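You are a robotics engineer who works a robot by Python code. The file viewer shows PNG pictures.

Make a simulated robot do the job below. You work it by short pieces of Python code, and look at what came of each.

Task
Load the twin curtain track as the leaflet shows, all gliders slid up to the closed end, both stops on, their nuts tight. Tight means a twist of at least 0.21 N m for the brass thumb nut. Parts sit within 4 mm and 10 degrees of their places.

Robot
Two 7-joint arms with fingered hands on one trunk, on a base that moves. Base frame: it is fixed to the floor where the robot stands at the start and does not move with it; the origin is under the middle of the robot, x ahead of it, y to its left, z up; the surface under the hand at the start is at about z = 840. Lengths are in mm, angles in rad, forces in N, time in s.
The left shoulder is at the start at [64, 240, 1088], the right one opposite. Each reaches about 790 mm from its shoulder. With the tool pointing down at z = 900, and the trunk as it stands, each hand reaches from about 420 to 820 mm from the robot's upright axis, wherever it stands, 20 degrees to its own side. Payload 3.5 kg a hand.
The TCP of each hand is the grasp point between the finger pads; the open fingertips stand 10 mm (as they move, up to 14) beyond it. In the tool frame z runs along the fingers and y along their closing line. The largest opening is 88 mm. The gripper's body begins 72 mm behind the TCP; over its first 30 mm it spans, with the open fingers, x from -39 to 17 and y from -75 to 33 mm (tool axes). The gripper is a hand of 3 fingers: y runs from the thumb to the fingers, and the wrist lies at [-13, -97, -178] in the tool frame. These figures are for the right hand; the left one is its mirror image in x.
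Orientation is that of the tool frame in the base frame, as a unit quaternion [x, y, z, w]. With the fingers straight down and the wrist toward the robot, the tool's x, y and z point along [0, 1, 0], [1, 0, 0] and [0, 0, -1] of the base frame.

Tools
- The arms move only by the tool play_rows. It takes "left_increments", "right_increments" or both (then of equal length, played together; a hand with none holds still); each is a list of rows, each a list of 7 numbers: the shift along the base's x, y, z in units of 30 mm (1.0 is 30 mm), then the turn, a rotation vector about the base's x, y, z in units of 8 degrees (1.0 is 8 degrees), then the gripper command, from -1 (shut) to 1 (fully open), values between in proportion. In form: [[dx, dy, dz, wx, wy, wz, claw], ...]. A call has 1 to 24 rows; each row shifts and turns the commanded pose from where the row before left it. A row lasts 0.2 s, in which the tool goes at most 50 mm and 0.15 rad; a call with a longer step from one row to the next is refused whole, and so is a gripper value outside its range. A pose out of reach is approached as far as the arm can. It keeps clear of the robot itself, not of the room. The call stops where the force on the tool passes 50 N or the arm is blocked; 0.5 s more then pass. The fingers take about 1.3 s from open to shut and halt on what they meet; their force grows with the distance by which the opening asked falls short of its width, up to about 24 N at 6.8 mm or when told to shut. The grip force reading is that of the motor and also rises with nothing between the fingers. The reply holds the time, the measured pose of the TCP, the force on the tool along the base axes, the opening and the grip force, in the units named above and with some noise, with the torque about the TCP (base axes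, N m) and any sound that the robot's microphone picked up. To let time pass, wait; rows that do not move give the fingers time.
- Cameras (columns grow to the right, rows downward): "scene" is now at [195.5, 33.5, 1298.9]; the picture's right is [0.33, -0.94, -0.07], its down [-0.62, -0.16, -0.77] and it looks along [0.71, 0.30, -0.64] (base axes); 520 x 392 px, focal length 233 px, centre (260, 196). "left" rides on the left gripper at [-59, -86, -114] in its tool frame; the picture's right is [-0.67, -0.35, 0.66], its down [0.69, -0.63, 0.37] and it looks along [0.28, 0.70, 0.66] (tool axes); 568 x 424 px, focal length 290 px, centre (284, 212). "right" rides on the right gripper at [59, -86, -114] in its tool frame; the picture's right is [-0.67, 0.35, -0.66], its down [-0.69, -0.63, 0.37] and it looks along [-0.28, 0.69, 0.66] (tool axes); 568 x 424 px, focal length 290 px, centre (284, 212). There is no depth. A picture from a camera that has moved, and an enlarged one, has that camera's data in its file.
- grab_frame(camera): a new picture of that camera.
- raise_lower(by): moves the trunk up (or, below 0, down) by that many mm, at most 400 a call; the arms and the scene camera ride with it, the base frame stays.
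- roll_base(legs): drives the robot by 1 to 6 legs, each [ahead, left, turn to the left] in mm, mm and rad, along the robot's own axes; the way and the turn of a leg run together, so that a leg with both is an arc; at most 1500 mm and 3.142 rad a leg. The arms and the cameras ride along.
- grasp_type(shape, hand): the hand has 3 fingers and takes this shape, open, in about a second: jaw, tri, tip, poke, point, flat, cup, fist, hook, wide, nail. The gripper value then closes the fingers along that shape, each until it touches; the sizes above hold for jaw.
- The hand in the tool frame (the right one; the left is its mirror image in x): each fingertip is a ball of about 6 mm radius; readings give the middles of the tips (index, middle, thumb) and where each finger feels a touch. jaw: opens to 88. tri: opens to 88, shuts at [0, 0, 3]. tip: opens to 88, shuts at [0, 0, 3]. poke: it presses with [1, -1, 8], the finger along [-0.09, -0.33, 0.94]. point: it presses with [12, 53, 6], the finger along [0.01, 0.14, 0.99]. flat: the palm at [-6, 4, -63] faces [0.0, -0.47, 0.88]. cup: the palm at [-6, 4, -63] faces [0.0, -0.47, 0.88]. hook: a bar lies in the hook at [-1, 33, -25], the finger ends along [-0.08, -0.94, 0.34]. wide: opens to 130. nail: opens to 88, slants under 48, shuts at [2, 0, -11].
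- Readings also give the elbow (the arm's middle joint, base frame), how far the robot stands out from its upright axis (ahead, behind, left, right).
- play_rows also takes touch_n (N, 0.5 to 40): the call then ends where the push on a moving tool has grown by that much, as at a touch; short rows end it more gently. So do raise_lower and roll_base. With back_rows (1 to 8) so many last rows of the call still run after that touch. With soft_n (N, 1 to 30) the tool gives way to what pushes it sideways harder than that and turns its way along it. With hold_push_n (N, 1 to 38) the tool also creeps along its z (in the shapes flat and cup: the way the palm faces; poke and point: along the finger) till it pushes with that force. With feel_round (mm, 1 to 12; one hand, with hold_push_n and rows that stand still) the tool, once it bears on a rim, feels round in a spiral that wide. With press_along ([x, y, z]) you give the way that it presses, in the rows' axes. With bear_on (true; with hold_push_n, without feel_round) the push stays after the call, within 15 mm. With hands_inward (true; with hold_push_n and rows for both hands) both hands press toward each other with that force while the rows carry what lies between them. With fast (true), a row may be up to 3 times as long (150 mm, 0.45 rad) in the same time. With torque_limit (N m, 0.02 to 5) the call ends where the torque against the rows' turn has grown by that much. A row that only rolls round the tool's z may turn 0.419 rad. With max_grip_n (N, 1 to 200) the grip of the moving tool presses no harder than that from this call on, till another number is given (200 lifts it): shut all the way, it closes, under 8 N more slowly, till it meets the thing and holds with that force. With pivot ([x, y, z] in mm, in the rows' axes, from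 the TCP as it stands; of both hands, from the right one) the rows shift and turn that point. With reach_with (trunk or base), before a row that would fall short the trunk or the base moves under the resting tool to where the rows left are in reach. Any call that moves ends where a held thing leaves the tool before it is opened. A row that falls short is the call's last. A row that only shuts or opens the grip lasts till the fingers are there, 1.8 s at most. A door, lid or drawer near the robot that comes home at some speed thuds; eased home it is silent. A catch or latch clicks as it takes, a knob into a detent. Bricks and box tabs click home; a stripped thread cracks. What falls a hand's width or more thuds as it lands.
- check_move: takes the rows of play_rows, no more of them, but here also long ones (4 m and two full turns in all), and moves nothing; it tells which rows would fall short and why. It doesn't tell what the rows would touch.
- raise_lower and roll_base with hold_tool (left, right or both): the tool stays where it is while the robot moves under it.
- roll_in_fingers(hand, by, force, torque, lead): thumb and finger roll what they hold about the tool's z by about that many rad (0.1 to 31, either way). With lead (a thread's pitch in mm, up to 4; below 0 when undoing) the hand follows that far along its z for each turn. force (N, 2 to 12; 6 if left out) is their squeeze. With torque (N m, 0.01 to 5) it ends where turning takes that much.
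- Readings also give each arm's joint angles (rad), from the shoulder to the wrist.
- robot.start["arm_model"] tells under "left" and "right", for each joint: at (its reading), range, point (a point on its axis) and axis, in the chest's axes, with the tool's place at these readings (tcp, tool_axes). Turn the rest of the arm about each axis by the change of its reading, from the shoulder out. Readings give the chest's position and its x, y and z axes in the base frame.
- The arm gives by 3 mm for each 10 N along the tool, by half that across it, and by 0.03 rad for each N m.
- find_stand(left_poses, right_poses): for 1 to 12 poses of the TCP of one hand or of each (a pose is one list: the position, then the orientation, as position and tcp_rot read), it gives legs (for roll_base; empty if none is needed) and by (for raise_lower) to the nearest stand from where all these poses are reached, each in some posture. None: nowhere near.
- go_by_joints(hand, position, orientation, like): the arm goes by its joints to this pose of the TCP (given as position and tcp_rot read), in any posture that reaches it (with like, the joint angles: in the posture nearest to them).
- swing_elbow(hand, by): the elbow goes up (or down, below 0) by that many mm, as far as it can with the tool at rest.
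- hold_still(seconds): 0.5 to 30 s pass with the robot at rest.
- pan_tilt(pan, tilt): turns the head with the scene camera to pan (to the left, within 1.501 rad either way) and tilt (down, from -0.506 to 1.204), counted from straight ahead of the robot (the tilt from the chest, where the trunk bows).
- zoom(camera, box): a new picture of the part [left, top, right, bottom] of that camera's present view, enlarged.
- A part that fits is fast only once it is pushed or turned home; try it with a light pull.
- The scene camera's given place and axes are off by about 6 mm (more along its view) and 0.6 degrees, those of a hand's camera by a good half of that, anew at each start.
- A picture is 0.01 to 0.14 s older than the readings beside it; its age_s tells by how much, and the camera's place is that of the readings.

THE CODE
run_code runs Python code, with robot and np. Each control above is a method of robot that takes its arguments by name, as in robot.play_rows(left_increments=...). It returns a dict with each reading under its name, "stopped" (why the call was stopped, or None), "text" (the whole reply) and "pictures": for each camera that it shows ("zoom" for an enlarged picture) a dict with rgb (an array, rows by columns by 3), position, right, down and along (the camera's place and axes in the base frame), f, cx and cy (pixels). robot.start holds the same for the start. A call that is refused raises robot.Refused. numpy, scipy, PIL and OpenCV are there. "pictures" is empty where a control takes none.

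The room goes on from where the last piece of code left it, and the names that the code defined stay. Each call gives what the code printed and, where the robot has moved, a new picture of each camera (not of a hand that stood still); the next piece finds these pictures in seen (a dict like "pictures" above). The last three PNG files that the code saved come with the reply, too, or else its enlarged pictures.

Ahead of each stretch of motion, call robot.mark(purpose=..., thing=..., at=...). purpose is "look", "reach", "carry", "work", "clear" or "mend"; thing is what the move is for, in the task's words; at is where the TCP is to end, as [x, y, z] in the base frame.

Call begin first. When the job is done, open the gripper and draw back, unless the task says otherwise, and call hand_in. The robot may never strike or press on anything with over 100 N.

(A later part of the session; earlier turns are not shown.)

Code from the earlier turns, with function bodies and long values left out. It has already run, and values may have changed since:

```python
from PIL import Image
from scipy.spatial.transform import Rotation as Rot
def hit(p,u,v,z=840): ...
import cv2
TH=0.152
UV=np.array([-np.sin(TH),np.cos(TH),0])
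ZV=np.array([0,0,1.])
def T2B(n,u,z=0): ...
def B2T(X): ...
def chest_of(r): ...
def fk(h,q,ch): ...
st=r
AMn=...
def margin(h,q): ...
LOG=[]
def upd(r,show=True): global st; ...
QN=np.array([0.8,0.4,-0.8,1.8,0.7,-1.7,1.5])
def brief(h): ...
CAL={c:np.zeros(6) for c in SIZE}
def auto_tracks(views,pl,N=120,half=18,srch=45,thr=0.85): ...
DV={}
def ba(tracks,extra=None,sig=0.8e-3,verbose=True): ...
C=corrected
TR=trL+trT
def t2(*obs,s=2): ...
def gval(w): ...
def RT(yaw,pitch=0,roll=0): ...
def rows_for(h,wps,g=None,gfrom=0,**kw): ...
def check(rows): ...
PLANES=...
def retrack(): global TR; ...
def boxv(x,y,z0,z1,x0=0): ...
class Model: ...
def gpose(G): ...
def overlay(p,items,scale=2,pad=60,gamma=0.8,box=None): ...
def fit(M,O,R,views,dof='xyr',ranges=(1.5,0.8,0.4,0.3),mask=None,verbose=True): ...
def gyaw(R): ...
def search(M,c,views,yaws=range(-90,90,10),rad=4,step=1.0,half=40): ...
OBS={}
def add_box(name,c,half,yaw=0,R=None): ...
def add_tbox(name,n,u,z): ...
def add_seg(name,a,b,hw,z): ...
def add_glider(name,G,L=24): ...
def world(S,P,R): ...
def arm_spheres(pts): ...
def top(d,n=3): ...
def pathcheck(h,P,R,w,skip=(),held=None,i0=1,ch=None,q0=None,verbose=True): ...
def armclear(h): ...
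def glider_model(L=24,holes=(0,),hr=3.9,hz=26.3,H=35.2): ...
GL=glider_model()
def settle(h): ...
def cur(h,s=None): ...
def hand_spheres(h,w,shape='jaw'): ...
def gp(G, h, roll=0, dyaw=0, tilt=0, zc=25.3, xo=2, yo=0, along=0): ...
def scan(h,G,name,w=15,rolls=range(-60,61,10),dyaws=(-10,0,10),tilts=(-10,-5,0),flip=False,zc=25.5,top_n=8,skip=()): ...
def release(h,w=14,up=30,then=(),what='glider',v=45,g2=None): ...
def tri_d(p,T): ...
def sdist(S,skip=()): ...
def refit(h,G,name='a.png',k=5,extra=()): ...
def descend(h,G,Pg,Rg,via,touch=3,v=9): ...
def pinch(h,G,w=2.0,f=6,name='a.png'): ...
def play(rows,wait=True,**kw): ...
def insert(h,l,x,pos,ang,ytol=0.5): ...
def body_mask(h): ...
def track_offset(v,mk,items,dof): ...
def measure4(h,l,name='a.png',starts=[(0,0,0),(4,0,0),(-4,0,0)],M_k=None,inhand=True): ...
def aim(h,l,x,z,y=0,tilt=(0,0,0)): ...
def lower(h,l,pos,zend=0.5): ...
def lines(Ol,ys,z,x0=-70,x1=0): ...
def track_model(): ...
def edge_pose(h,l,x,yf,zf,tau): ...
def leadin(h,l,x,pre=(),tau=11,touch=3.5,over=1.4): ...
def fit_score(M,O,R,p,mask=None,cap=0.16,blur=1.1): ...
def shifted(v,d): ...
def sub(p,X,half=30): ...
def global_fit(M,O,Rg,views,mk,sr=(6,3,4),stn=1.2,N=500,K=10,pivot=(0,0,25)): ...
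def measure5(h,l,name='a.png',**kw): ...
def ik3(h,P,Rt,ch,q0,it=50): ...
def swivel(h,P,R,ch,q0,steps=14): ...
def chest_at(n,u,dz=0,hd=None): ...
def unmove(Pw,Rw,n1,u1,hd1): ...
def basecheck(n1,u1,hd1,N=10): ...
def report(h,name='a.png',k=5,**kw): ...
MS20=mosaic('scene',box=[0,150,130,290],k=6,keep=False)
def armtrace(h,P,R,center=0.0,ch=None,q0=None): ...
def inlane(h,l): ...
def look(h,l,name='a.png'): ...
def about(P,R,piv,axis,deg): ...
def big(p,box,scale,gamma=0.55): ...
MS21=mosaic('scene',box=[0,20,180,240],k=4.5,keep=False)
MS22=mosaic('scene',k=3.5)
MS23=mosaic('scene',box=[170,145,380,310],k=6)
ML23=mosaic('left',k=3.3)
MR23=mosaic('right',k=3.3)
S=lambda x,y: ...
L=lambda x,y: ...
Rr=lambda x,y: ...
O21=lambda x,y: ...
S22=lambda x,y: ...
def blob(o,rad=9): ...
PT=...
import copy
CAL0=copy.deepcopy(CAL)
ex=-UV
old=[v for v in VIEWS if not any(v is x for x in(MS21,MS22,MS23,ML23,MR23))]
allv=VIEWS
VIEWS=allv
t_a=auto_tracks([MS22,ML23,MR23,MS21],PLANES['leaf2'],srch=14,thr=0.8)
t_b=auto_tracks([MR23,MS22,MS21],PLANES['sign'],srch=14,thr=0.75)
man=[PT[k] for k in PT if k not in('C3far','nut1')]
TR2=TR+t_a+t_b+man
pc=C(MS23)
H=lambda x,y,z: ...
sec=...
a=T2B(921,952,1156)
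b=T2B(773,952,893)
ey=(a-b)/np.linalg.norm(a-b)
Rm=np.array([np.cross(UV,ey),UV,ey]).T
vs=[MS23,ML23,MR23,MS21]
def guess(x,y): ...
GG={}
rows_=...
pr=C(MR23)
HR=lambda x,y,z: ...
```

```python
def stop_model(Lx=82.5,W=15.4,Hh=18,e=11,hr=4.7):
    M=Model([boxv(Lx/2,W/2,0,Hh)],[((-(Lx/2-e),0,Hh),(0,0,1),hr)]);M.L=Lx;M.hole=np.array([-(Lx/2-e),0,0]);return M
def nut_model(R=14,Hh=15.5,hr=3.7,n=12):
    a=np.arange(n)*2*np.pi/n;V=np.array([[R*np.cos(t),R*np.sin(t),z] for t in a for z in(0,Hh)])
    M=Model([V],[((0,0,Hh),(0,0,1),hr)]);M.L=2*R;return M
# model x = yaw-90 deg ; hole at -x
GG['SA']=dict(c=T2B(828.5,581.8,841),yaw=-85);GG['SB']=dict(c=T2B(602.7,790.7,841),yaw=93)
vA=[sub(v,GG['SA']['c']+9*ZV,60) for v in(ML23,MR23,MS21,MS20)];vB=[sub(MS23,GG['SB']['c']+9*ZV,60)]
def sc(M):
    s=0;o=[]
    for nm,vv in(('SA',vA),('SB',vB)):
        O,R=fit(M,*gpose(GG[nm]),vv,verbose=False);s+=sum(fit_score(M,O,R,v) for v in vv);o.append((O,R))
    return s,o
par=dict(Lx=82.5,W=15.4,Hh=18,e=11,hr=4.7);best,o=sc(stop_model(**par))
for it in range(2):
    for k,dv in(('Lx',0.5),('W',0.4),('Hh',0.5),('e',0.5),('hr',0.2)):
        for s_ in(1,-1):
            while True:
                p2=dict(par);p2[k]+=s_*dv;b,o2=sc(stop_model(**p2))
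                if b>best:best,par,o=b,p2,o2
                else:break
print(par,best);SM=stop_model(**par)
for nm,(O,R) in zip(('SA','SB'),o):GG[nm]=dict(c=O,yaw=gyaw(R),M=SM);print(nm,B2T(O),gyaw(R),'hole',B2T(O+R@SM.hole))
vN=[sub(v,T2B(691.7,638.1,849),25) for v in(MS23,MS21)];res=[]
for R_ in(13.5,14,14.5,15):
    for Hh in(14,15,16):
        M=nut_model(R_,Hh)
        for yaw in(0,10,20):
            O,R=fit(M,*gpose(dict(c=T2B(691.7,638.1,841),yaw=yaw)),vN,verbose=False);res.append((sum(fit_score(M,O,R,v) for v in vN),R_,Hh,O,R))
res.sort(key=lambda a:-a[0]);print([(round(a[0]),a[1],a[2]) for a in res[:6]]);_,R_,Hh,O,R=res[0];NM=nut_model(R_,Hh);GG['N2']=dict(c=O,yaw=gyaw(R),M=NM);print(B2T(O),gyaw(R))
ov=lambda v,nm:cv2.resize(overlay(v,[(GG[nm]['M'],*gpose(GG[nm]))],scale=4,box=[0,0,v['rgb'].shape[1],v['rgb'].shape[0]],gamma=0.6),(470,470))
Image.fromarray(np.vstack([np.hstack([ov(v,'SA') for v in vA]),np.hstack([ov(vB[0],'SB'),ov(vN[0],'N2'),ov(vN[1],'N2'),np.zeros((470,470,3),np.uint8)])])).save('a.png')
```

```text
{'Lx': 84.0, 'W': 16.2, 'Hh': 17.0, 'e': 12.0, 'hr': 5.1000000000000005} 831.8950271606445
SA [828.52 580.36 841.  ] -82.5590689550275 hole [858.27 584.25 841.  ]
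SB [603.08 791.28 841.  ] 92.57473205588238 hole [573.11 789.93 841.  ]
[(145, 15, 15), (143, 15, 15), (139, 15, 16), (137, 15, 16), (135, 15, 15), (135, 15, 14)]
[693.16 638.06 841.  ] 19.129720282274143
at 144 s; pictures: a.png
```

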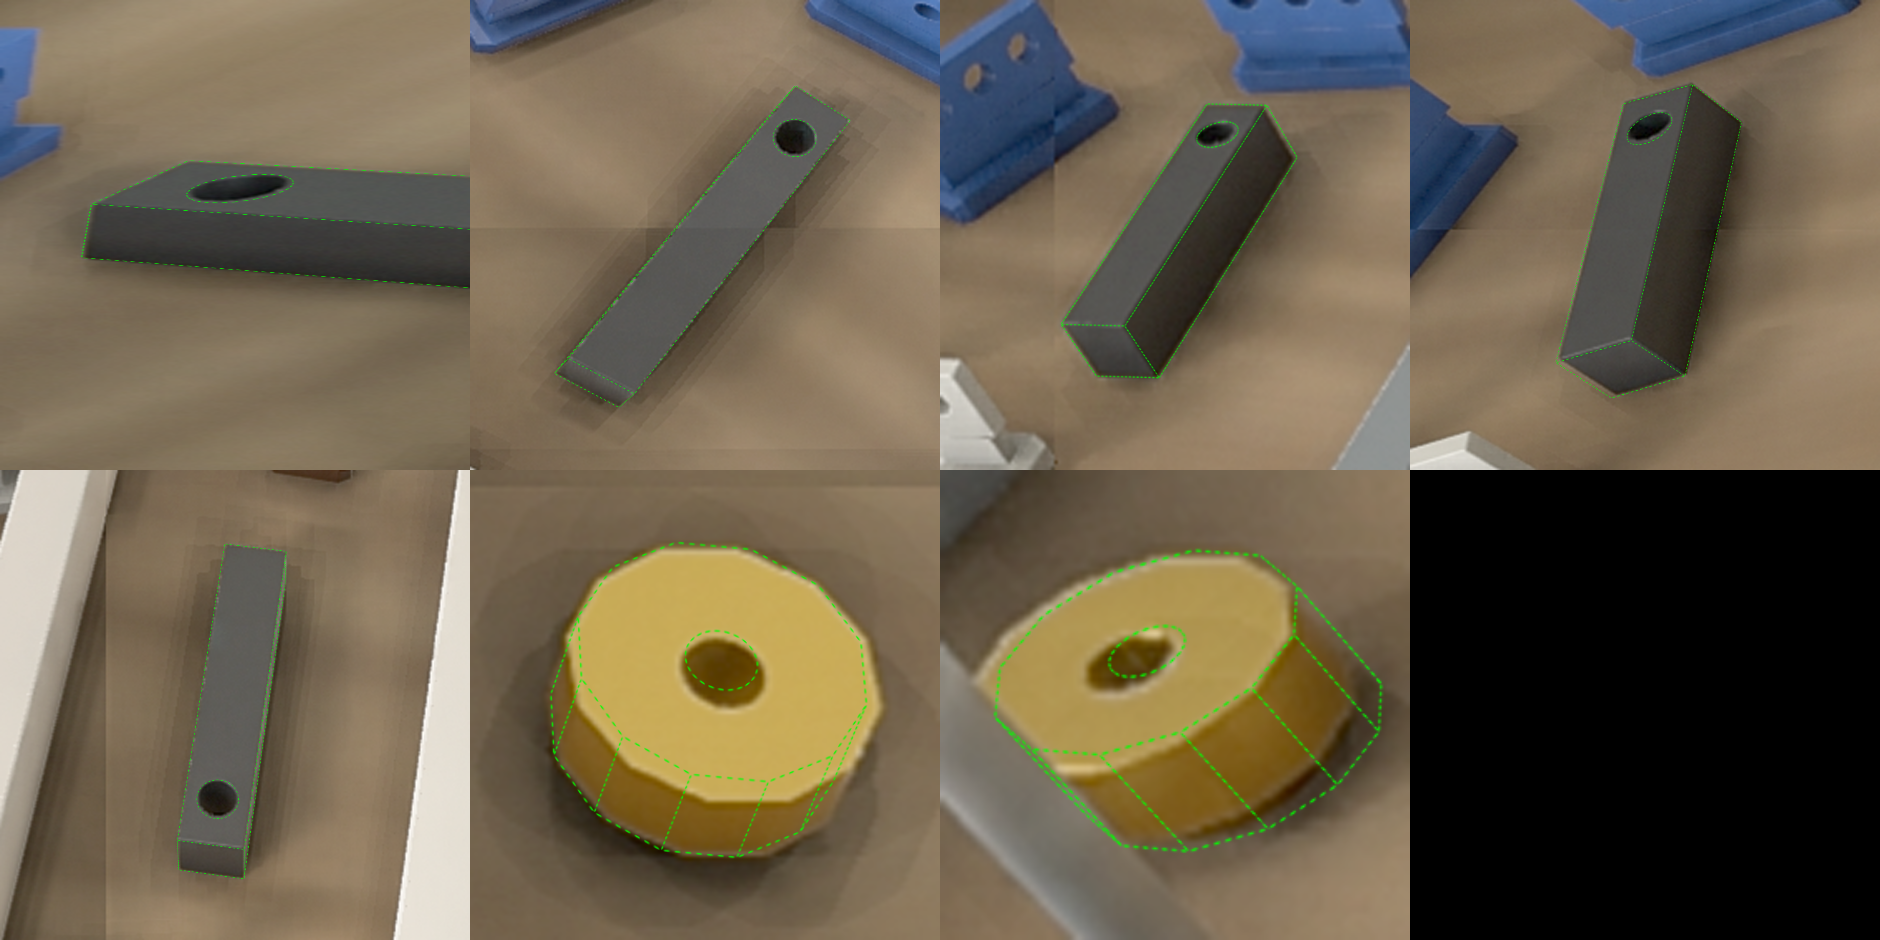

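```python
for nm in('B3','B4','B5','W4','W5','B7','W6'):add_glider(nm,GG[nm])
for nm in('U1','U2'):add_glider(nm,GG[nm],52)
for nm in('SA','SB'):add_box(nm,GG[nm]['c']+8.5*ZV,[8,42,8.5],GG[nm]['yaw'])
add_box('N2',T2B(692.5,638,849),[15,15,8]);add_box('nut1',T2B(824,201,849),[15,15,8])
add_tbox('gB',(560,568),(-108.5-8,-108.5+42),(866,892))
GG['U1']['M']=GG['U2']['M']=GLL=glider_model(52,(-14,0,14))
for nm in('B3','B4','B5','W4','W5','B7','W6','U1','U2'):
    for hh in('left','right'):
        for fl in((False,True) if abs(GG[nm]['yaw'])>40 else(False,)):
            y=(GG[nm]['yaw']+180*fl+180)%360-180
            print(nm,hh,'tool yaw',round(y));scan(hh,GG[nm],nm,w=13,flip=fl,top_n=2,dyaws=(-15,0,15),tilts=(-15,-5,5,15),zc=27)
```

```text
B3 left tool yaw -78
  roll 0 dyaw 0 tilt -5 C1:17 leaflet2:18 shelf:19
  roll 10 dyaw 0 tilt -5 C1:15 table:19 C2:19
B3 left tool yaw 102
  roll 0 dyaw 0 tilt -5 C1:16 table:19 C2:19
  roll -10 dyaw 0 tilt -5 C1:15 C2:19 table:20
B3 right tool yaw -78
  roll 0 dyaw 0 tilt -5 C1:14 C2:17 leaflet2:17
  roll 10 dyaw -15 tilt -5 C1:15 C2:18 table:20
B3 right tool yaw 102
  roll 0 dyaw 0 tilt -5 C1:14 C2:17 table:19
  roll 0 dyaw -15 tilt -5 C1:15 C2:18 table:19
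B4 left tool yaw 0
  roll -40 dyaw 15 tilt -15 B3:15 C2:18 table:18
  roll -30 dyaw 15 tilt -15 B3:14 table:18 SB:20
B4 right tool yaw 0
  roll 20 dyaw 0 tilt -15 B3:13 table:18 SB:20
  roll 30 dyaw 0 tilt -15 B3:13 table:18 C1:18
B5 left tool yaw -45
  roll -30 dyaw 15 tilt -15 C2:-4 leaflet2:-1 shelf:-1
  roll -40 dyaw 15 tilt -15 leaflet2:-4 shelf:-4 C2:-3
B5 left tool yaw 135
  roll 0 dyaw 15 tilt 15 C2:2 leaflet2:3 C3:13
  roll -10 dyaw 15 tilt 15 C2:0 W4:14 table:17
B5 right tool yaw -45
  roll -40 dyaw 15 tilt -15 C2:-3 C3:-3 leaflet2:-3
  roll -30 dyaw 15 tilt -15 C2:-4 leaflet2:1 shelf:1
B5 right tool yaw 135
  roll 20 dyaw 15 tilt 15 C2:-1 leaflet2:0 C3:4
  roll 10 dyaw 15 tilt 15 C2:-2 C3:8 table:17
W4 left tool yaw -70
  roll -60 dyaw 15 tilt -5 C2:-4 C3:-2 leftsects:1
  roll -40 dyaw 15 tilt -15 C2:-3 C3:0 table:18
W4 left tool yaw 110
  roll 10 dyaw 15 tilt 15 C2:0 C3:1 table:17
  roll 0 dyaw 15 tilt 15 C2:-0 C3:3 table:18
W4 right tool yaw -70
  roll -40 dyaw 0 tilt -15 C3:-4 C2:-4 leftsects:-2
  roll -30 dyaw 0 tilt -15 C2:-5 C3:-1 table:16
W4 right tool yaw 110
  roll 30 dyaw 15 tilt 5 C2:-3 C3:-3 leaflet2:4
  roll 10 dyaw 15 tilt 15 C2:-3 C3:-2 table:17
W5 left tool yaw 13
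  roll 10 dyaw 0 tilt -5 table:19 C2:19 SB:21
  roll 20 dyaw 0 tilt -5 table:19 SB:20 C2:21
W5 right tool yaw 13
  roll 20 dyaw 0 tilt -5 SB:19 table:20 C2:21
  roll 10 dyaw 0 tilt -5 C2:19 table:20 SB:21
B7 left tool yaw 23
  roll -20 dyaw 0 tilt -5 table:20 GL:20 W6:28
  roll 0 dyaw 0 tilt 5 table:20 W6:25 GL:26
B7 right tool yaw 23
  roll 20 dyaw 0 tilt -5 table:20 W6:24 GL:33
  roll 0 dyaw 0 tilt 5 table:20 GL:26 U2:29
W6 left tool yaw 7
  roll -20 dyaw 0 tilt -5 SA:20 table:20 B7:21
  roll -10 dyaw 0 tilt -5 SA:19 table:20 post3:21
W6 right tool yaw 7
  roll -10 dyaw 0 tilt -5 SA:19 table:19 B7:23
  roll -20 dyaw 0 tilt -5 table:19 B7:19 SA:20
U1 left tool yaw 13
  roll -10 dyaw 0 tilt -5 SA:19 table:20 wall:27
  roll 0 dyaw 0 tilt -5 SA:19 table:19 wall:27
U1 right tool yaw 13
  roll 20 dyaw 0 tilt -5 SA:19 table:20 wall:20
  roll 30 dyaw 0 tilt -5 table:19 SA:19 wall:19
U2 left tool yaw 73
  roll 20 dyaw -15 tilt -5 table:19 GL:20 SA:33
  roll 10 dyaw -15 tilt -5 GL:18 table:19 SA:35
U2 left tool yaw -107
  roll 20 dyaw 15 tilt 15 table:15 GL:18 leaflet2:22
  roll 30 dyaw 15 tilt 15 table:14 GL:18 SA:27
U2 right tool yaw 73
  roll 20 dyaw -15 tilt -5 table:20 GL:20 SA:38
  roll 30 dyaw -15 tilt -5 table:19 GL:22 SA:36
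U2 right tool yaw -107
  roll 10 dyaw 15 tilt 15 table:17 leaflet2:17 GL:22
  roll 30 dyaw 0 tilt 15 table:14 leaflet2:16 GL:20
at 144 s; pictures: none, as the robot has not moved
```

```python
print(AMn['right']['lo'],AMn['right']['hi'])
ch=chest_of(st);h='right';q0=np.array(st['right_joint angles'])
def jointpath(h,q0,q1,w,N=16,ch=None):
    ch=ch or chest_of(st);pa=fk(h,q0,ch)[0];pb=fk(h,q1,ch)[0];m={};dev=0;zmin=9999
    for t in np.linspace(0,1,N+1):
        p,R,pts=fk(h,q0+t*(q1-q0),ch);d=sdist(np.vstack([world(hand_spheres(h,w),p,R),arm_spheres(pts)]))
        for k,v in d.items():m[k]=min(m.get(k,1e9),v)
        e=pb-pa;s=np.clip((p-pa)@e/(e@e+1e-9),0,1);dev=max(dev,np.linalg.norm(p-pa-s*e));zmin=min(zmin,p[2])
    return top(m,4),round(dev),round(zmin)
for tgt in[(800,560,1080),(760,540,1100),(720,520,1100),(680,500,1100),(800,560,1020)]:
    for ro in(20,):
        P=T2B(*tgt);R=RT(10,0,ro)
        sw=swivel(h,P,R,ch,np.array(QN if 'QN' in globals() else [0.8,0.4,-0.8,1.8,0.7,-1.7,1.5],float))
        for q,pts in sw[::3]:print(tgt,q.round(2),'elb',B2T(pts[3]).round(),round(margin(h,q),2),jointpath(h,q0,q,88))
# how the left flip went
for i,s in enumerate(LOG[:8]):print(B2T(s['left_position']).round(),s['left_joint angles'],s['time_s'])
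```

```text
[-1.15 -0.4  -2.57  0.03 -2.86 -2.86 -3.  ] [2.97 2.57 2.57 2.51 2.86 2.86 3.  ]
(800, 560, 1080) [ 2.28  0.95 -2.45  1.54  2.8  -0.36  0.22] elb [ 481.  377. 1377.] 0.06 ('leaflet2:64 wall:88 post2:148 post3:162', 550, 1080)
(800, 560, 1080) [ 2.12  1.07 -2.17  1.55  2.31 -0.49  0.64] elb [ 482.  343. 1346.] 0.39 ('leaflet2:71 wall:91 post2:148 post3:162', 538, 1080)
(800, 560, 1080) [ 1.84  1.15 -1.71  1.56  1.99 -0.75  0.9 ] elb [ 485.  310. 1292.] 0.85 ('leaflet2:83 wall:92 post2:148 post3:162', 503, 1080)
(800, 560, 1080) [ 1.49  1.12 -1.18  1.55  1.82 -1.07  1.03] elb [ 490.  296. 1224.] 0.96 ('wall:89 leaflet2:96 post2:148 post3:157', 455, 1080)
(800, 560, 1080) [ 1.19  0.94 -0.66  1.54  1.68 -1.45  1.1 ] elb [ 499.  311. 1146.] 0.97 ('wall:85 leaflet2:111 post0:119 post1:123', 407, 1080)
(800, 560, 1080) [ 1.04  0.61 -0.2   1.53  1.53 -1.89  1.11] elb [ 510.  370. 1072.] 0.98 ('post0:51 jigplate:56 post1:74 wall:81', 363, 1080)
(800, 560, 1080) [ 1.05  0.23  0.23  1.53  1.31 -2.29  1.03] elb [ 518.  467. 1036.] 0.57 ('post0:17 post2:34 post1:51 post3:60', 325, 1080)
(800, 560, 1080) [ 1.19 -0.09  0.66  1.54  0.95 -2.45  0.77] elb [ 519.  560. 1054.] 0.31 ('post2:27 wall:50 post3:58 post0:97', 303, 1080)
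(800, 560, 1080) [ 1.41 -0.27  1.05  1.55  0.52 -2.36  0.41] elb [ 517.  618. 1098.] 0.13 ('wall:29 post2:90 post3:108 leaflet2:148', 298, 1080)
(800, 560, 1080) [ 1.66 -0.35  1.45  1.56  0.11 -2.16  0.06] elb [ 513.  652. 1152.] 0.05 ('wall:19 post2:146 post3:160 leaflet2:162', 303, 1080)
(760, 540, 1100) [ 2.38  1.11 -2.47  1.72  2.55 -0.37  0.42] elb [ 445.  343. 1392.] 0.1 ('leaflet2:111 wall:124 post3:146 post2:148', 580, 1100)
(760, 540, 1100) [ 2.17  1.24 -2.12  1.73  2.14 -0.56  0.8 ] elb [ 446.  305. 1351.] 0.44 ('leaflet2:119 wall:128 post3:146 post2:148', 561, 1100)
(760, 540, 1100) [ 1.81  1.31 -1.61  1.74  1.94 -0.84  1.  ] elb [ 451.  277. 1294.] 0.77 ('wall:129 leaflet2:130 post3:146 post2:148', 520, 1100)
(760, 540, 1100) [ 1.42  1.25 -1.07  1.73  1.84 -1.14  1.11] elb [ 460.  266. 1228.] 0.78 ('wall:128 leaflet2:143 post3:146 post2:147', 471, 1100)
(760, 540, 1100) [ 1.12  1.05 -0.56  1.72  1.75 -1.53  1.19] elb [ 475.  282. 1149.] 0.79 ('post0:116 post1:120 jigplate:125 wall:126', 425, 1100)
(760, 540, 1100) [ 0.98  0.7  -0.15  1.71  1.67 -2.01  1.25] elb [ 494.  342. 1070.] 0.8 ('jigplate:53 post0:55 post1:76 post2:95', 381, 1100)
(760, 540, 1100) [ 1.    0.31  0.22  1.71  1.59 -2.52  1.29] elb [ 510.  440. 1029.] 0.35 ('post0:-1 post2:43 post1:50 jigplate:57', 344, 1100)
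(720, 520, 1100) [ 2.45  1.27 -2.49  1.89  2.27 -0.39  0.63] elb [ 411.  307. 1390.] 0.08 ('post3:125 post2:148 post1:149 wall:149', 599, 1100)
(720, 520, 1100) [ 2.15  1.41 -2.05  1.9   1.99 -0.63  0.93] elb [ 412.  270. 1340.] 0.51 ('post3:125 post2:148 post1:149 wall:149', 572, 1100)
(720, 520, 1100) [ 1.73  1.45 -1.51  1.91  1.89 -0.88  1.06] elb [ 417.  248. 1287.] 0.6 ('post3:125 post2:148 post1:149 wall:149', 526, 1100)
(720, 520, 1100) [ 1.32  1.38 -0.96  1.9   1.84 -1.15  1.14] elb [ 426.  240. 1227.] 0.61 ('post3:125 post2:145 post1:149 wall:149', 478, 1100)
(720, 520, 1100) [ 1.01  1.15 -0.47  1.88  1.8  -1.54  1.23] elb [ 444.  254. 1147.] 0.63 ('post0:107 post1:111 jigplate:114 post3:121', 435, 1100)
(720, 520, 1100) [ 0.88  0.79 -0.1   1.88  1.77 -2.04  1.33] elb [ 469.  311. 1064.] 0.64 ('jigplate:49 post0:50 post1:73 post2:93', 394, 1100)
(720, 520, 1100) [ 0.9   0.42  0.19  1.88  1.82 -2.6   1.47] elb [ 491.  400. 1017.] 0.26 ('post0:-11 jigplate:20 post2:51 post1:54', 361, 1100)
(680, 500, 1100) [ 2.47  1.47 -2.45  2.04  2.02 -0.49  0.83] elb [ 374.  266. 1370.] 0.11 ('post3:119 post1:128 post2:148 wall:149', 614, 1100)
(680, 500, 1100) [ 2.07  1.58 -1.93  2.06  1.91 -0.73  0.99] elb [ 375.  239. 1320.] 0.45 ('post3:119 post1:128 post2:148 wall:149', 576, 1100)
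(680, 500, 1100) [ 1.61  1.6  -1.38  2.06  1.88 -0.92  1.08] elb [ 379.  225. 1279.] 0.45 ('post3:119 post1:128 post2:148 wall:149', 528, 1100)
(680, 500, 1100) [ 1.17  1.51 -0.83  2.05  1.87 -1.14  1.15] elb [ 387.  218. 1229.] 0.47 ('post3:119 post1:128 post2:141 post0:145', 483, 1100)
(680, 500, 1100) [ 0.86  1.26 -0.35  2.03  1.85 -1.52  1.25] elb [ 407.  229. 1149.] 0.48 ('post0:96 jigplate:100 post1:102 post3:115', 445, 1100)
(680, 500, 1100) [ 0.77  0.89 -0.02  2.02  1.87 -2.05  1.39] elb [ 439.  282. 1062.] 0.49 ('jigplate:44 post0:46 post1:70 post2:89', 409, 1100)
(680, 500, 1100) [ 0.8   0.54  0.2   2.03  2.   -2.62  1.59] elb [ 467.  360. 1012.] 0.25 ('post0:-1 jigplate:1 post1:55 post2:57', 379, 1100)
(800, 560, 1020) [ 2.14  0.93 -2.43  1.55  2.73 -0.22  0.18] elb [ 501.  376. 1346.] 0.14 ('leaflet2:47 wall:86 post3:135 W6:136', 519, 1020)
(800, 560, 1020) [ 2.03  1.01 -2.22  1.56  2.21 -0.32  0.64] elb [ 498.  350. 1324.] 0.34 ('leaflet2:50 wall:90 post3:135 W6:136', 512, 1020)
(800, 560, 1020) [ 1.77  1.11 -1.8   1.56  1.86 -0.59  0.92] elb [ 494.  314. 1273.] 0.77 ('leaflet2:61 wall:89 post3:135 W6:136', 480, 1020)
(800, 560, 1020) [ 1.42  1.1  -1.26  1.56  1.7  -0.91  1.02] elb [ 491.  295. 1204.] 0.95 ('leaflet2:78 wall:84 post3:135 W6:136', 432, 1020)
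(800, 560, 1020) [ 1.11  0.93 -0.73  1.55  1.58 -1.28  1.04] elb [ 490.  306. 1123.] 0.96 ('wall:79 leaflet2:97 post0:102 jigplate:106', 384, 1020)
(800, 560, 1020) [ 0.93  0.62 -0.26  1.54  1.43 -1.7   1.01] elb [ 491.  361. 1044.] 0.97 ('post0:27 jigplate:28 post1:61 wall:68', 341, 1020)
(800, 560, 1020) [ 0.92  0.23  0.18  1.54  1.21 -2.08  0.89] elb [ 494.  458. 1002.] 0.63 ('post0:-18 post2:14 post1:31 post3:52', 305, 1020)
(800, 560, 1020) [ 1.05 -0.11  0.61  1.55  0.87 -2.26  0.62] elb [ 498.  555. 1017.] 0.29 ('post2:-14 post3:33 wall:36 post0:76', 282, 1020)
(800, 560, 1020) [ 1.28 -0.31  1.04  1.56  0.48 -2.2   0.27] elb [ 501.  619. 1063.] 0.09 ('wall:20 post2:61 post3:75 W6:136', 277, 1020)
[ 361.  322. 1324.] [-0.342, 1.756, 1.213, 2.094, 2.473, -2.002, 1.302] 3.9
[ 359.  322. 1324.] [-0.342, 1.754, 1.215, 2.093, 2.475, -2.005, 1.302] 5.4
[ 483.  323. 1323.] [-0.342, 1.754, 1.216, 2.094, 2.477, -2.007, 1.304] 7.6
[507. 257. 983.] [0.091, 1.121, -0.075, 2.03, 2.18, -1.641, -0.485] 10.4
[510. 265. 890.] [0.037, 0.937, -0.141, 1.866, 1.977, -1.602, -0.684] 12.4
[509. 266. 870.] [0.026, 0.902, -0.154, 1.824, 1.941, -1.583, -0.73] 13.6
[509. 266. 870.] [0.026, 0.902, -0.154, 1.824, 1.941, -1.583, -0.73] 15.1
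[ 502. -135.  909.] [0.337, -0.068, -1.08, 1.861, 0.197, -2.059, 1.682] 19.1
at 144 s; pictures: none, as the robot has not moved
```

```python
QN=np.array([1.1,0.9,-0.6,1.7,1.6,-1.5,1.1])
print({k:(B2T(OBS[k][0]),OBS[k][1]) for k in('sidewall',)})
def best_post(h,P,R,ch,seeds=None):
    out=[]
    for q0 in seeds or [QN,np.array([0.7,0.5,-1.1,2.1,0.3,-1.2,2.2]),np.array([0.3,0.9,-0.2,2.0,1.9,-1.6,0.0])]:
        out+=swivel(h,P,R,ch,np.array(q0,float),steps=8)
    if not out:return None
    return max(out,key=lambda a:min(margin(h,a[0]),0.6)-0.02*np.linalg.norm(a[0]-QN))
for stand in[(174,80),(120,80),(120,20)]:
    ch=chest_at(*stand,dz=-70)
    for hh,rolls in(('right',(0,20,40)),('left',(0,-35,-50))):
        for ro in rolls:
            s=''
            for n_ in(504,564):
                b=best_post(hh,T2B(n_,-150,884),RT(0,-3,ro),ch)
                s+=' | none' if b is None else f" | m{margin(hh,b[0]):.2f} {b[0].round(1)} elb{B2T(b[1][3]).round()} {top(sdist(arm_spheres(b[1])),1)}"
            print(stand,hh,ro,s)
```

```text
{'sidewall': (array([ 250., -620., 1250.]), array([ 750.,   80., 1250.]))}
(174, 80) right 0  | none | m0.11 [ 0.1  0.4 -0.2  2.4  0.8 -1.9  1.1] elb[ 245. -283.  906.] table:100
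(174, 80) right 20  | none | m0.18 [-0.   0.6 -0.1  2.3  1.1 -1.5  1. ] elb[ 217. -336.  935.] table:118
(174, 80) right 40  | m0.17 [-0.3  0.8  0.   2.3  1.3 -1.   0.8] elb[ 130. -369.  981.] sidewall:116 | m0.32 [-0.1  0.8 -0.   2.2  1.3 -1.   0.8] elb[ 194. -376.  972.] sidewall:109
(174, 80) left 0  | m0.12 [ 1.6 -0.3 -1.5  1.3  1.4 -2.   2.6] elb[ 471.  133. 1120.] gF:150 | m0.16 [ 1.7 -0.2 -1.6  1.2  1.4 -1.7  2.4] elb[ 480.  135. 1146.] gF:131
(174, 80) left -35  | m0.38 [ 1.  -0.  -1.4  1.7  0.6 -1.7  2.6] elb[ 462.  242. 1000.] jigplate:54 | m0.44 [ 1.2  0.  -1.4  1.6  0.6 -1.5  2.5] elb[ 489.  248. 1034.] jigplate:62
(174, 80) left -50  | m0.45 [ 0.8  0.  -1.3  1.8  0.2 -1.3  2.5] elb[422. 279. 950.] jigplate:38 | m0.48 [ 0.9  0.1 -1.3  1.6  0.2 -1.2  2.4] elb[450. 281. 976.] jigplate:18
(120, 80) right 0  | m0.09 [ 0.1  0.4 -0.2  2.4  0.8 -1.9  1.1] elb[ 186. -285.  906.] table:141 | m0.29 [ 0.3  0.6 -0.3  2.2  0.9 -1.8  1.2] elb[ 248. -316.  934.] table:113
(120, 80) right 20  | m0.16 [-0.   0.6 -0.1  2.4  1.1 -1.5  1. ] elb[ 157. -336.  935.] studF:144 | m0.35 [ 0.1  0.6 -0.1  2.2  1.1 -1.5  1. ] elb[ 215. -333.  938.] studF:118
(120, 80) right 40  | m0.30 [-0.1  0.8 -0.   2.2  1.3 -1.   0.8] elb[ 134. -376.  973.] sidewall:109 | m0.48 [ 0.1  0.7 -0.   2.   1.4 -1.2  0.8] elb[ 189. -343.  941.] table:105
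(120, 80) left 0  | m0.15 [ 1.7 -0.2 -1.6  1.2  1.4 -1.8  2.5] elb[ 425.  135. 1144.] gF:154 | m0.15 [ 1.6 -0.3 -1.5  1.   1.3 -1.6  2.2] elb[ 424.  138. 1132.] gF:131
(120, 80) left -35  | m0.43 [ 1.2  0.  -1.4  1.6  0.6 -1.5  2.5] elb[ 433.  248. 1030.] jigplate:75 | m0.47 [ 1.3  0.1 -1.5  1.4  0.6 -1.2  2.5] elb[ 457.  244. 1077.] gF:88
(120, 80) left -50  | m0.48 [ 0.9  0.1 -1.3  1.6  0.2 -1.2  2.5] elb[395. 281. 974.] jigplate:59 | m0.51 [ 1.1  0.1 -1.3  1.5  0.3 -1.   2.5] elb[ 429.  278. 1015.] jigplate:48
(120, 20) right 0  | m0.11 [ 0.1  0.1 -0.3  2.4  0.6 -2.1  1. ] elb[ 186. -243.  880.] table:132 | m0.31 [ 0.3  0.3 -0.3  2.2  0.7 -2.   1.1] elb[ 254. -289.  898.] table:92
(120, 20) right 20  | m0.12 [ 0.   0.4 -0.2  2.4  0.9 -1.7  1.1] elb[ 176. -341.  904.] table:136 | m0.32 [ 0.2  0.5 -0.2  2.2  0.9 -1.6  1.2] elb[ 235. -353.  917.] table:104
(120, 20) right 40  | m0.23 [-0.1  0.5 -0.1  2.3  1.1 -1.2  1. ] elb[ 145. -374.  922.] sidewall:111 | m0.42 [ 0.1  0.5 -0.1  2.1  1.2 -1.2  1. ] elb[ 204. -369.  920.] table:96
(120, 20) left 0  | m0.36 [ 1.6 -0.  -1.6  1.5  1.4 -1.9  2.6] elb[ 458.  131. 1140.] gF:153 | m0.38 [ 1.6 -0.  -1.6  1.3  1.3 -1.7  2.4] elb[ 461.  136. 1144.] gF:131
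(120, 20) left -35  | m0.58 [ 0.9  0.2 -1.3  1.8  0.5 -1.5  2.4] elb[409. 248. 986.] jigplate:71 | m0.61 [ 1.   0.2 -1.2  1.7  0.6 -1.3  2.3] elb[ 429.  248. 1011.] jigplate:67
(120, 20) left -50  | m0.62 [ 0.7  0.2 -1.2  1.8  0.2 -1.2  2.2] elb[361. 276. 943.] table:64 | m0.61 [ 0.8  0.2 -1.1  1.7  0.3 -1.   2.1] elb[382. 269. 959.] gF:57
at 144 s; pictures: none, as the robot has not moved
```

```python
for stand in[(70,50),(70,10),(30,30)]:
    ch=chest_at(*stand,dz=-70)
    for hh,rolls in(('right',(0,25)),('left',(0,-15,-35))):
        for ro in rolls:
            s=''
            for n_ in(504,564):
                b=best_post(hh,T2B(n_,-150,884),RT(0,-3,ro),ch)
                s+=' | none' if b is None else f" | m{margin(hh,b[0]):.2f} {b[0].round(1)} elb{B2T(b[1][3]).round()} {top(sdist(arm_spheres(b[1])),1)}"
            print(stand,hh,ro,s)
print('picks from here')
ch=chest_of(st)
for nm,hh,ro,dy,ti in[('U1','right',25,0,-5),('U2','right',25,-15,-5),('W6','right',10,0,-5),('B7','right',20,0,-5),('B4','left',-35,10,-10),('B3','left',-10,0,-5),('W5','left',-20,0,-5)]:
    P,R=gp(GG[nm],hh,ro,dy,ti);b=best_post(hh,P,R,ch)
    print(nm,hh,'none' if b is None else f"m{margin(hh,b[0]):.2f} {b[0].round(1)} elb{B2T(b[1][3]).round()} {top(sdist(arm_spheres(b[1])),2)}",'| hand',top(sdist(world(hand_spheres(hh,14),P,R),(nm,nm+'_foot'))))
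```

```text
(70, 50) right 0  | m0.26 [ 0.3  0.5 -0.3  2.3  0.8 -2.   1.2] elb[ 196. -308.  913.] table:140 | m0.47 [ 0.4  0.5 -0.3  2.   0.8 -1.8  1.2] elb[ 248. -320.  938.] table:115
(70, 50) right 25  | m0.32 [ 0.1  0.6 -0.1  2.2  1.1 -1.5  1.1] elb[ 158. -349.  927.] sidewall:136 | m0.53 [ 0.3  0.6 -0.2  2.   1.1 -1.4  1. ] elb[ 211. -345.  937.] table:117
(70, 50) left 0  | m0.27 [ 1.6 -0.1 -1.5  1.2  1.3 -1.7  2.3] elb[ 395.  139. 1134.] gF:154 | m0.24 [ 1.6 -0.2 -1.6  0.9  1.3 -1.5  2.1] elb[ 391.  129. 1141.] gF:131
(70, 50) left -15  | m0.42 [ 1.5  0.  -1.6  1.4  1.1 -1.5  2.5] elb[ 415.  183. 1128.] gF:143 | m0.41 [ 1.6  0.  -1.6  1.2  1.1 -1.3  2.3] elb[ 414.  179. 1132.] gF:118
(70, 50) left -35  | m0.55 [ 1.2  0.2 -1.4  1.6  0.6 -1.3  2.5] elb[ 399.  248. 1047.] jigplate:101 | m0.56 [ 1.3  0.2 -1.4  1.4  0.6 -1.1  2.4] elb[ 413.  239. 1077.] gF:88
(70, 10) right 0  | m0.28 [ 0.3  0.3 -0.3  2.2  0.7 -2.   1.1] elb[ 198. -290.  894.] table:133 | m0.49 [ 0.4  0.4 -0.3  2.   0.7 -1.9  1.2] elb[ 254. -312.  921.] table:103
(70, 10) right 25  | m0.30 [ 0.2  0.5 -0.2  2.2  1.  -1.5  1.1] elb[ 170. -361.  913.] sidewall:124 | m0.51 [ 0.3  0.5 -0.2  2.   1.  -1.5  1.1] elb[ 223. -359.  927.] table:109
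(70, 10) left 0  | m0.41 [ 1.6  0.  -1.5  1.4  1.3 -1.8  2.4] elb[ 414.  139. 1134.] gF:154 | m0.40 [ 1.6  0.  -1.6  1.2  1.2 -1.6  2.2] elb[ 414.  133. 1142.] gF:131
(70, 10) left -15  | m0.54 [ 1.3  0.1 -1.4  1.6  1.  -1.7  2.4] elb[ 414.  193. 1085.] gF:141 | m0.55 [ 1.5  0.2 -1.6  1.4  1.  -1.3  2.3] elb[ 427.  181. 1132.] gF:118
(70, 10) left -35  | m0.61 [ 0.9  0.2 -1.2  1.7  0.5 -1.4  2.2] elb[362. 246. 989.] table:104 | m0.60 [ 1.   0.2 -1.1  1.5  0.6 -1.2  2.1] elb[ 379.  238. 1011.] gF:88
(30, 30) right 0  | m0.41 [ 0.4  0.4 -0.3  2.1  0.8 -1.9  1.1] elb[ 190. -300.  913.] table:142 | m0.62 [ 0.8  0.8 -0.8  1.9  0.9 -1.6  1.5] elb[ 283. -390. 1038.] sidewall:95
(30, 30) right 25  | m0.45 [ 0.3  0.5 -0.2  2.1  1.  -1.5  1.1] elb[ 160. -354.  927.] sidewall:131 | m0.67 [ 0.5  0.8 -0.5  1.8  1.1 -1.1  1.2] elb[ 227. -403.  997.] sidewall:82
(30, 30) left 0  | m0.34 [ 1.6 -0.1 -1.5  1.2  1.3 -1.6  2.2] elb[ 365.  136. 1138.] gF:154 | m0.28 [ 1.6 -0.1 -1.6  0.9  1.3 -1.4  2. ] elb[ 356.  116. 1145.] gF:131
(30, 30) left -15  | m0.49 [ 1.5  0.1 -1.5  1.4  1.  -1.4  2.4] elb[ 381.  183. 1128.] gF:143 | m0.45 [ 1.5  0.1 -1.5  1.1  1.1 -1.2  2.1] elb[ 378.  171. 1132.] gF:118
(30, 30) left -35  | m0.62 [ 1.2  0.2 -1.4  1.5  0.6 -1.2  2.4] elb[ 368.  245. 1061.] gF:117 | m0.60 [ 1.4  0.2 -1.4  1.3  0.7 -0.9  2.3] elb[ 380.  228. 1091.] gF:88
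picks from here
U1 right m0.35 [ 1.2  0.3 -0.2  0.4  1.4 -1.  -0.1] elb[ 539.  469. 1078.] post1:23 post3:46 | hand SA:18 table:18 wall:19
U2 right none | hand table:18 GL:21 SA:36
W6 right m0.77 [ 0.7  0.7 -0.7  1.7  0.9 -1.3  1.2] elb[ 445.  327. 1013.] jigplate:-0 post1:8 | hand SA:15 table:18 post3:20
B7 right m1.02 [ 0.8  0.6 -0.7  1.5  1.2 -1.   0.7] elb[ 465.  359. 1010.] post1:-12 jigplate:-2 | hand table:18 W6:23 U2:33
B4 left m0.55 [ 0.2  0.2 -0.4  2.   0.5 -1.2  1.2] elb[ 313. 1000.  889.] leftsects:1 C3:2 | hand B3:11 table:18 C2:19
B3 left m0.79 [ 0.9  0.4 -0.5  1.2  1.8 -1.6 -0.3] elb[ 491. 1026. 1009.] leaflet2:44 prop2:71 | hand leaflet2:13 shelf:13 C1:16
W5 left m0.09 [-0.4 -0.3 -0.5  2.4  0.  -1.5  0.8] elb[129. 864. 917.] C2:113 C3:122 | hand C2:9 table:18 SB:23
at 144 s; pictures: none, as the robot has not moved
```

```python
def posts(h,P,R,ch,q0=QN,steps=10):
    sw=swivel(h,P,R,ch,np.array(q0,float),steps=steps)
    return [(margin(h,q),min(sdist(arm_spheres(pts)).values()),q,pts) for q,pts in sw]
for nm,opts in(('U2',[(25,-15,-15),(10,-15,-15),(0,-15,-10),(-15,-15,-10),(0,0,-5)]),('U1',[(25,0,-5),(25,0,-15),(10,0,-15)])):
    for ro,dy,ti in opts:
        P,R=gp(GG[nm],'right',ro,dy,ti);print(nm,ro,dy,ti,top(sdist(world(hand_spheres('right',14),P,R),(nm,nm+'_foot'))))
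        for stand in[(200,728,-70,TH),(205,800,-70,TH),(205,728,-70,TH+0.35),(205,800,-70,TH+0.35),(205,800,-160,TH)]:
            ps=posts('right',P,R,chest_at(*stand))
            if not ps:print('    ',stand,'none');continue
            b=max(ps,key=lambda a:min(a[0],0.5)+min(a[1],60)/120)
            print('    ',stand,f'm{b[0]:.2f} clr{b[1]:.0f}',b[2].round(1),'worst clr',round(min(a[1] for a in ps)))
```

```text
U2 25 -15 -15 table:16 GL:23 SA:31
     (200, 728, -70, 0.152) none
     (205, 800, -70, 0.152) none
     (205, 728, -70, 0.502) m0.54 clr28 [ 1.2  0.1  1.5  0.9  0.8 -2.3 -0.5] worst clr -43
     (205, 800, -70, 0.502) m0.49 clr48 [ 1.1  0.3  1.6  0.8  0.8 -2.4 -0.5] worst clr -36
     (205, 800, -160, 0.152) m0.50 clr8 [ 1.5  0.1  1.5  0.7  0.7 -2.3 -0.4] worst clr -53
U2 10 -15 -15 table:16 GL:20 SA:35
     (200, 728, -70, 0.152) m0.45 clr36 [ 1.2  0.4 -0.9  0.5  2.3 -1.1 -0.8] worst clr 3
     (205, 800, -70, 0.152) m0.48 clr42 [ 1.2  0.5 -0.9  0.5  2.4 -1.2 -0.9] worst clr -5
     (205, 728, -70, 0.502) m0.55 clr52 [ 0.8  1.1 -0.9  1.3  2.3 -0.7 -0.6] worst clr -47
     (205, 800, -70, 0.502) m0.51 clr62 [ 1.1  0.1  1.4  1.2  0.9 -2.3 -0.6] worst clr -43
     (205, 800, -160, 0.152) m0.29 clr39 [ 1.5 -0.1  1.3  1.1  0.8 -2.3 -0.5] worst clr -51
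U2 0 -15 -10 table:16 GL:17 SA:38
     (200, 728, -70, 0.152) m0.48 clr66 [ 1.3  0.6 -1.4  0.8  2.4 -0.7 -0.7] worst clr -23
     (205, 800, -70, 0.152) m0.59 clr53 [ 1.2  0.7 -1.2  0.9  2.3 -0.8 -0.8] worst clr -29
     (205, 728, -70, 0.502) m0.57 clr112 [ 1.2  1.2 -1.6  1.4  2.3 -0.3 -0.6] worst clr -43
     (205, 800, -70, 0.502) m0.59 clr80 [ 0.9  1.3 -1.1  1.4  2.3 -0.6 -0.7] worst clr -43
     (205, 800, -160, 0.152) m0.51 clr51 [ 1.5  1.  -1.4  1.3  2.4 -0.7 -0.5] worst clr -56
U2 -15 -15 -10 GL:12 table:16 SA:40
     (200, 728, -70, 0.152) m0.59 clr90 [ 1.6  0.6 -2.   1.1  2.2 -0.1 -0.6] worst clr -47
     (205, 800, -70, 0.152) m0.62 clr82 [ 1.5  0.8 -1.8  1.2  2.2 -0.2 -0.8] worst clr -48
     (205, 728, -70, 0.502) m0.65 clr105 [ 1.4  1.2 -1.9  1.6  0.3 -0.2  1.3] worst clr -53
     (205, 800, -70, 0.502) m0.78 clr99 [ 1.3  1.4 -1.8  1.6  0.6 -0.1  0.8] worst clr -49
     (205, 800, -160, 0.152) m0.53 clr87 [ 1.9  1.  -2.   1.5  2.1 -0.2 -0.4] worst clr -47
U2 0 0 -5 GL:12 table:17 SA:37
     (200, 728, -70, 0.152) none
     (205, 800, -70, 0.152) m0.39 clr60 [ 1.4  0.1  1.4  0.4  0.2 -1.7 -1.1] worst clr 27
     (205, 728, -70, 0.502) m0.52 clr88 [ 1.1  1.1 -1.2  1.2  2.3 -0.8 -0.7] worst clr -42
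     (205, 800, -70, 0.502) m0.51 clr71 [ 0.9  1.2 -0.9  1.2  2.3 -1.  -0.8] worst clr -44
     (205, 800, -160, 0.152) m0.25 clr55 [ 1.6  0.9 -1.4  1.1  2.6 -1.1 -0.8] worst clr -43
U1 25 0 -5 SA:18 table:18 wall:19
     (200, 728, -70, 0.152) m0.49 clr55 [ 1.3  0.5 -1.4  0.6  2.4 -0.6 -0.1] worst clr 7
     (205, 800, -70, 0.152) m0.49 clr47 [ 1.2  0.6 -1.1  0.5  2.3 -0.8 -0.2] worst clr 3
     (205, 728, -70, 0.502) m0.52 clr93 [ 1.2  1.3 -1.6  1.3  2.3 -0.2  0. ] worst clr -53
     (205, 800, -70, 0.502) m0.58 clr75 [ 0.8  1.3 -1.1  1.2  2.3 -0.5 -0. ] worst clr -53
     (205, 800, -160, 0.152) m0.41 clr58 [ 1.6  1.  -1.6  1.1  2.5 -0.6  0.1] worst clr -53
U1 25 0 -15 SA:15 table:16 wall:24
     (200, 728, -70, 0.152) m0.55 clr35 [ 1.2  0.6 -1.3  0.8  2.3 -0.4 -0.3] worst clr -27
     (205, 800, -70, 0.152) m0.56 clr20 [ 1.1  0.7 -1.1  0.7  2.3 -0.6 -0.4] worst clr -34
     (205, 728, -70, 0.502) m1.12 clr71 [ 1.   1.3 -1.4  1.4  0.8 -0.   1.3] worst clr -49
     (205, 800, -70, 0.502) m0.52 clr48 [ 0.7  1.3 -0.9  1.3  2.3 -0.3 -0.3] worst clr -51
     (205, 800, -160, 0.152) m0.52 clr37 [ 1.5  1.1 -1.5  1.2  2.3 -0.3 -0.1] worst clr -54
U1 10 0 -15 SA:14 table:16 wall:26
     (200, 728, -70, 0.152) m0.51 clr93 [ 1.6  0.6 -2.1  1.   0.6 -0.1  1.8] worst clr -38
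     (205, 800, -70, 0.152) m0.64 clr88 [ 1.5  0.8 -1.9  1.   2.2 -0.   0. ] worst clr -42
     (205, 728, -70, 0.502) m0.66 clr94 [ 1.4  1.3 -1.9  1.5  0.1 -0.4  2.3] worst clr -50
     (205, 800, -70, 0.502) m0.91 clr94 [ 1.2  1.4 -1.7  1.5  0.2 -0.2  2. ] worst clr -51
     (205, 800, -160, 0.152) m0.52 clr83 [ 1.9  1.  -2.1  1.4  1.1 -0.2  1.3] worst clr -53
at 144 s; pictures: none, as the robot has not moved
```

```python
h='right'
Pg,Rg=gp(GG['U1'],h,12,0,-10)
rows,P,R=rows_for(h,[(T2B(820,560,1050),Rg),(Pg+60*ZV,Rg),(Pg,Rg)],g=gval(15))
print(check({h:rows}))
pathcheck(h,P,R,15,skip=('U1','U1_foot'));armtrace(h,P,R,0.0)
```

```text
every row is in reach
right fingertips at the last pose, as now bent (base frame): [[851.0, 742.0, 877.0], [858.0, 730.0, 873.0], [763.0, 701.0, 860.0]]
10 rows | hand SA:16@10 table:17@10 wall:23@9 U2_foot:48@10 U2:51@10 | arm post3:14@10 post2:23@6 | held  | margin 0.15 ik err 0.0
1 [ 758.  520. 1197.] [ 1.53 -0.19  0.78  1.68  1.25  2.8   1.41] 0.1 post2:123 post3:137 elb [ 532.  612. 1141.]
2 [ 774.  531. 1158.] [ 1.33 -0.11  0.6   1.69  1.63  2.74  1.64] 0.0 post2:69 post3:85 elb [ 531.  577. 1091.]
3 [ 791.  542. 1118.] [ 1.21 -0.1   0.56  1.68  2.02  2.48  1.9 ] 0.2 post2:33 post3:65 elb [ 520.  565. 1058.]
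4 [ 808.  552. 1079.] [ 1.17 -0.18  0.67  1.64  2.21  2.23  1.98] 0.1 post2:25 post3:64 elb [ 507.  583. 1045.]
5 [ 827.  562. 1041.] [ 1.15 -0.23  0.76  1.56  2.37  2.01  2.01] 0.1 post2:24 post3:54 elb [ 499.  592. 1038.]
6 [ 852.  570. 1005.] [ 1.16 -0.24  0.83  1.41  2.46  1.8   2.08] 0.0 post2:27 post3:45 elb [ 499.  594. 1040.]
7 [878. 577. 970.] [ 1.19 -0.22  0.9   1.23  2.54  1.58  2.14] 0.1 post2:28 post3:36 elb [ 505.  589. 1045.]
8 [901. 584. 934.] [ 1.21 -0.17  0.96  1.01  2.62  1.37  2.19] 0.1 post3:27 post2:29 elb [ 513.  577. 1052.]
9 [907. 586. 892.] [ 1.2  -0.14  1.    0.86  2.68  1.2   2.21] 0.1 post3:10 post2:23 elb [ 515.  567. 1049.]
10 [907. 586. 870.] [ 1.19 -0.13  1.03  0.79  2.72  1.12  2.2 ] 0.0 post3:0 post2:18 elb [ 515.  561. 1045.]
at 144 s; pictures: scene
```

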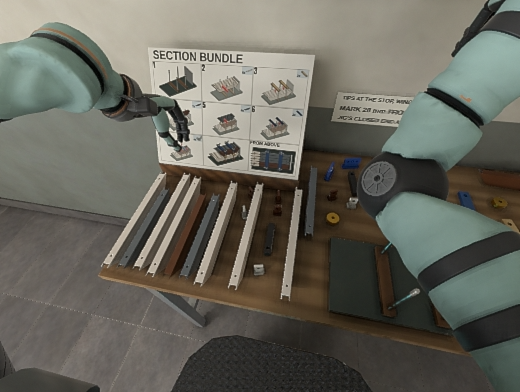

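```python
h='right';Pt=T2B(710,510,1110);Rt=RT(10,-5,10)
sw=swivel(h,Pt,Rt,chest_of(st),QN)
q=min(sw,key=lambda a:abs(B2T(a[1][3])[2]-1200)+(1e3 if a[0][2]>0 else 0));print(q[0],B2T(q[1][3]))
robot.mark(purpose='reach',thing='blue glider',at=[float(x) for x in Pt])
try:
    r=upd(robot.go_by_joints(hand=h,position=[float(x) for x in Pt],orientation=[float(x) for x in Rot.from_matrix(Rt).as_quat()],like=[float(x) for x in q[0]]))
    print(r['text'][-500:]);settle(h);brief(h);armclear(h)
except robot.Refused as e:print('refused',e)
```

```text
[ 1.13  1.31 -0.65  2.02  1.69 -1.44  1.27] [ 428.41  238.75 1191.93]
orce: 0.1
right_shape: jaw
right_fingertips: [[5.0, 48.9, 2.4], [-8.5, 50.5, 3.2], [0.5, -49.5, 1.0]]
right_joint angles: [1.155, 1.332, -0.682, 2.026, 1.693, -1.421, 1.279]
right_elbow: [384.0, 301.2, 1199.5]
trunk travel left (down, up): [-260.0, 195.0]
robot x, y, heading: [85.9, 749.7, 0.155]
stands out: [577.0, 263.0, 581.0, 559.0]
chest position: [88.8, 749.1, 1181.5]
chest axes: [[0.9825, 0.1536, -0.1054], [-0.1545, 0.988, -0.0001], [0.1041, 0.0164, 0.9944]]
head pan, tilt: [0.201, 0.801]
right T [ 710.02  510.75 1110.73] yaw/pitch/roll [ 9.87 -5.02 10.06] w 88.1 gf 0.1 F [ 0.48  1.14 -0.2 ] q [ 1.16  1.33 -0.68  2.03  1.69 -1.42  1.28] elb [ 425.18  239.58 1199.5 ]
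arm jigplate:205 post0:208 post1:236 | hand post3:129 post1:145 wall:186 post2:203
at 149 s; pictures: scene, right
```

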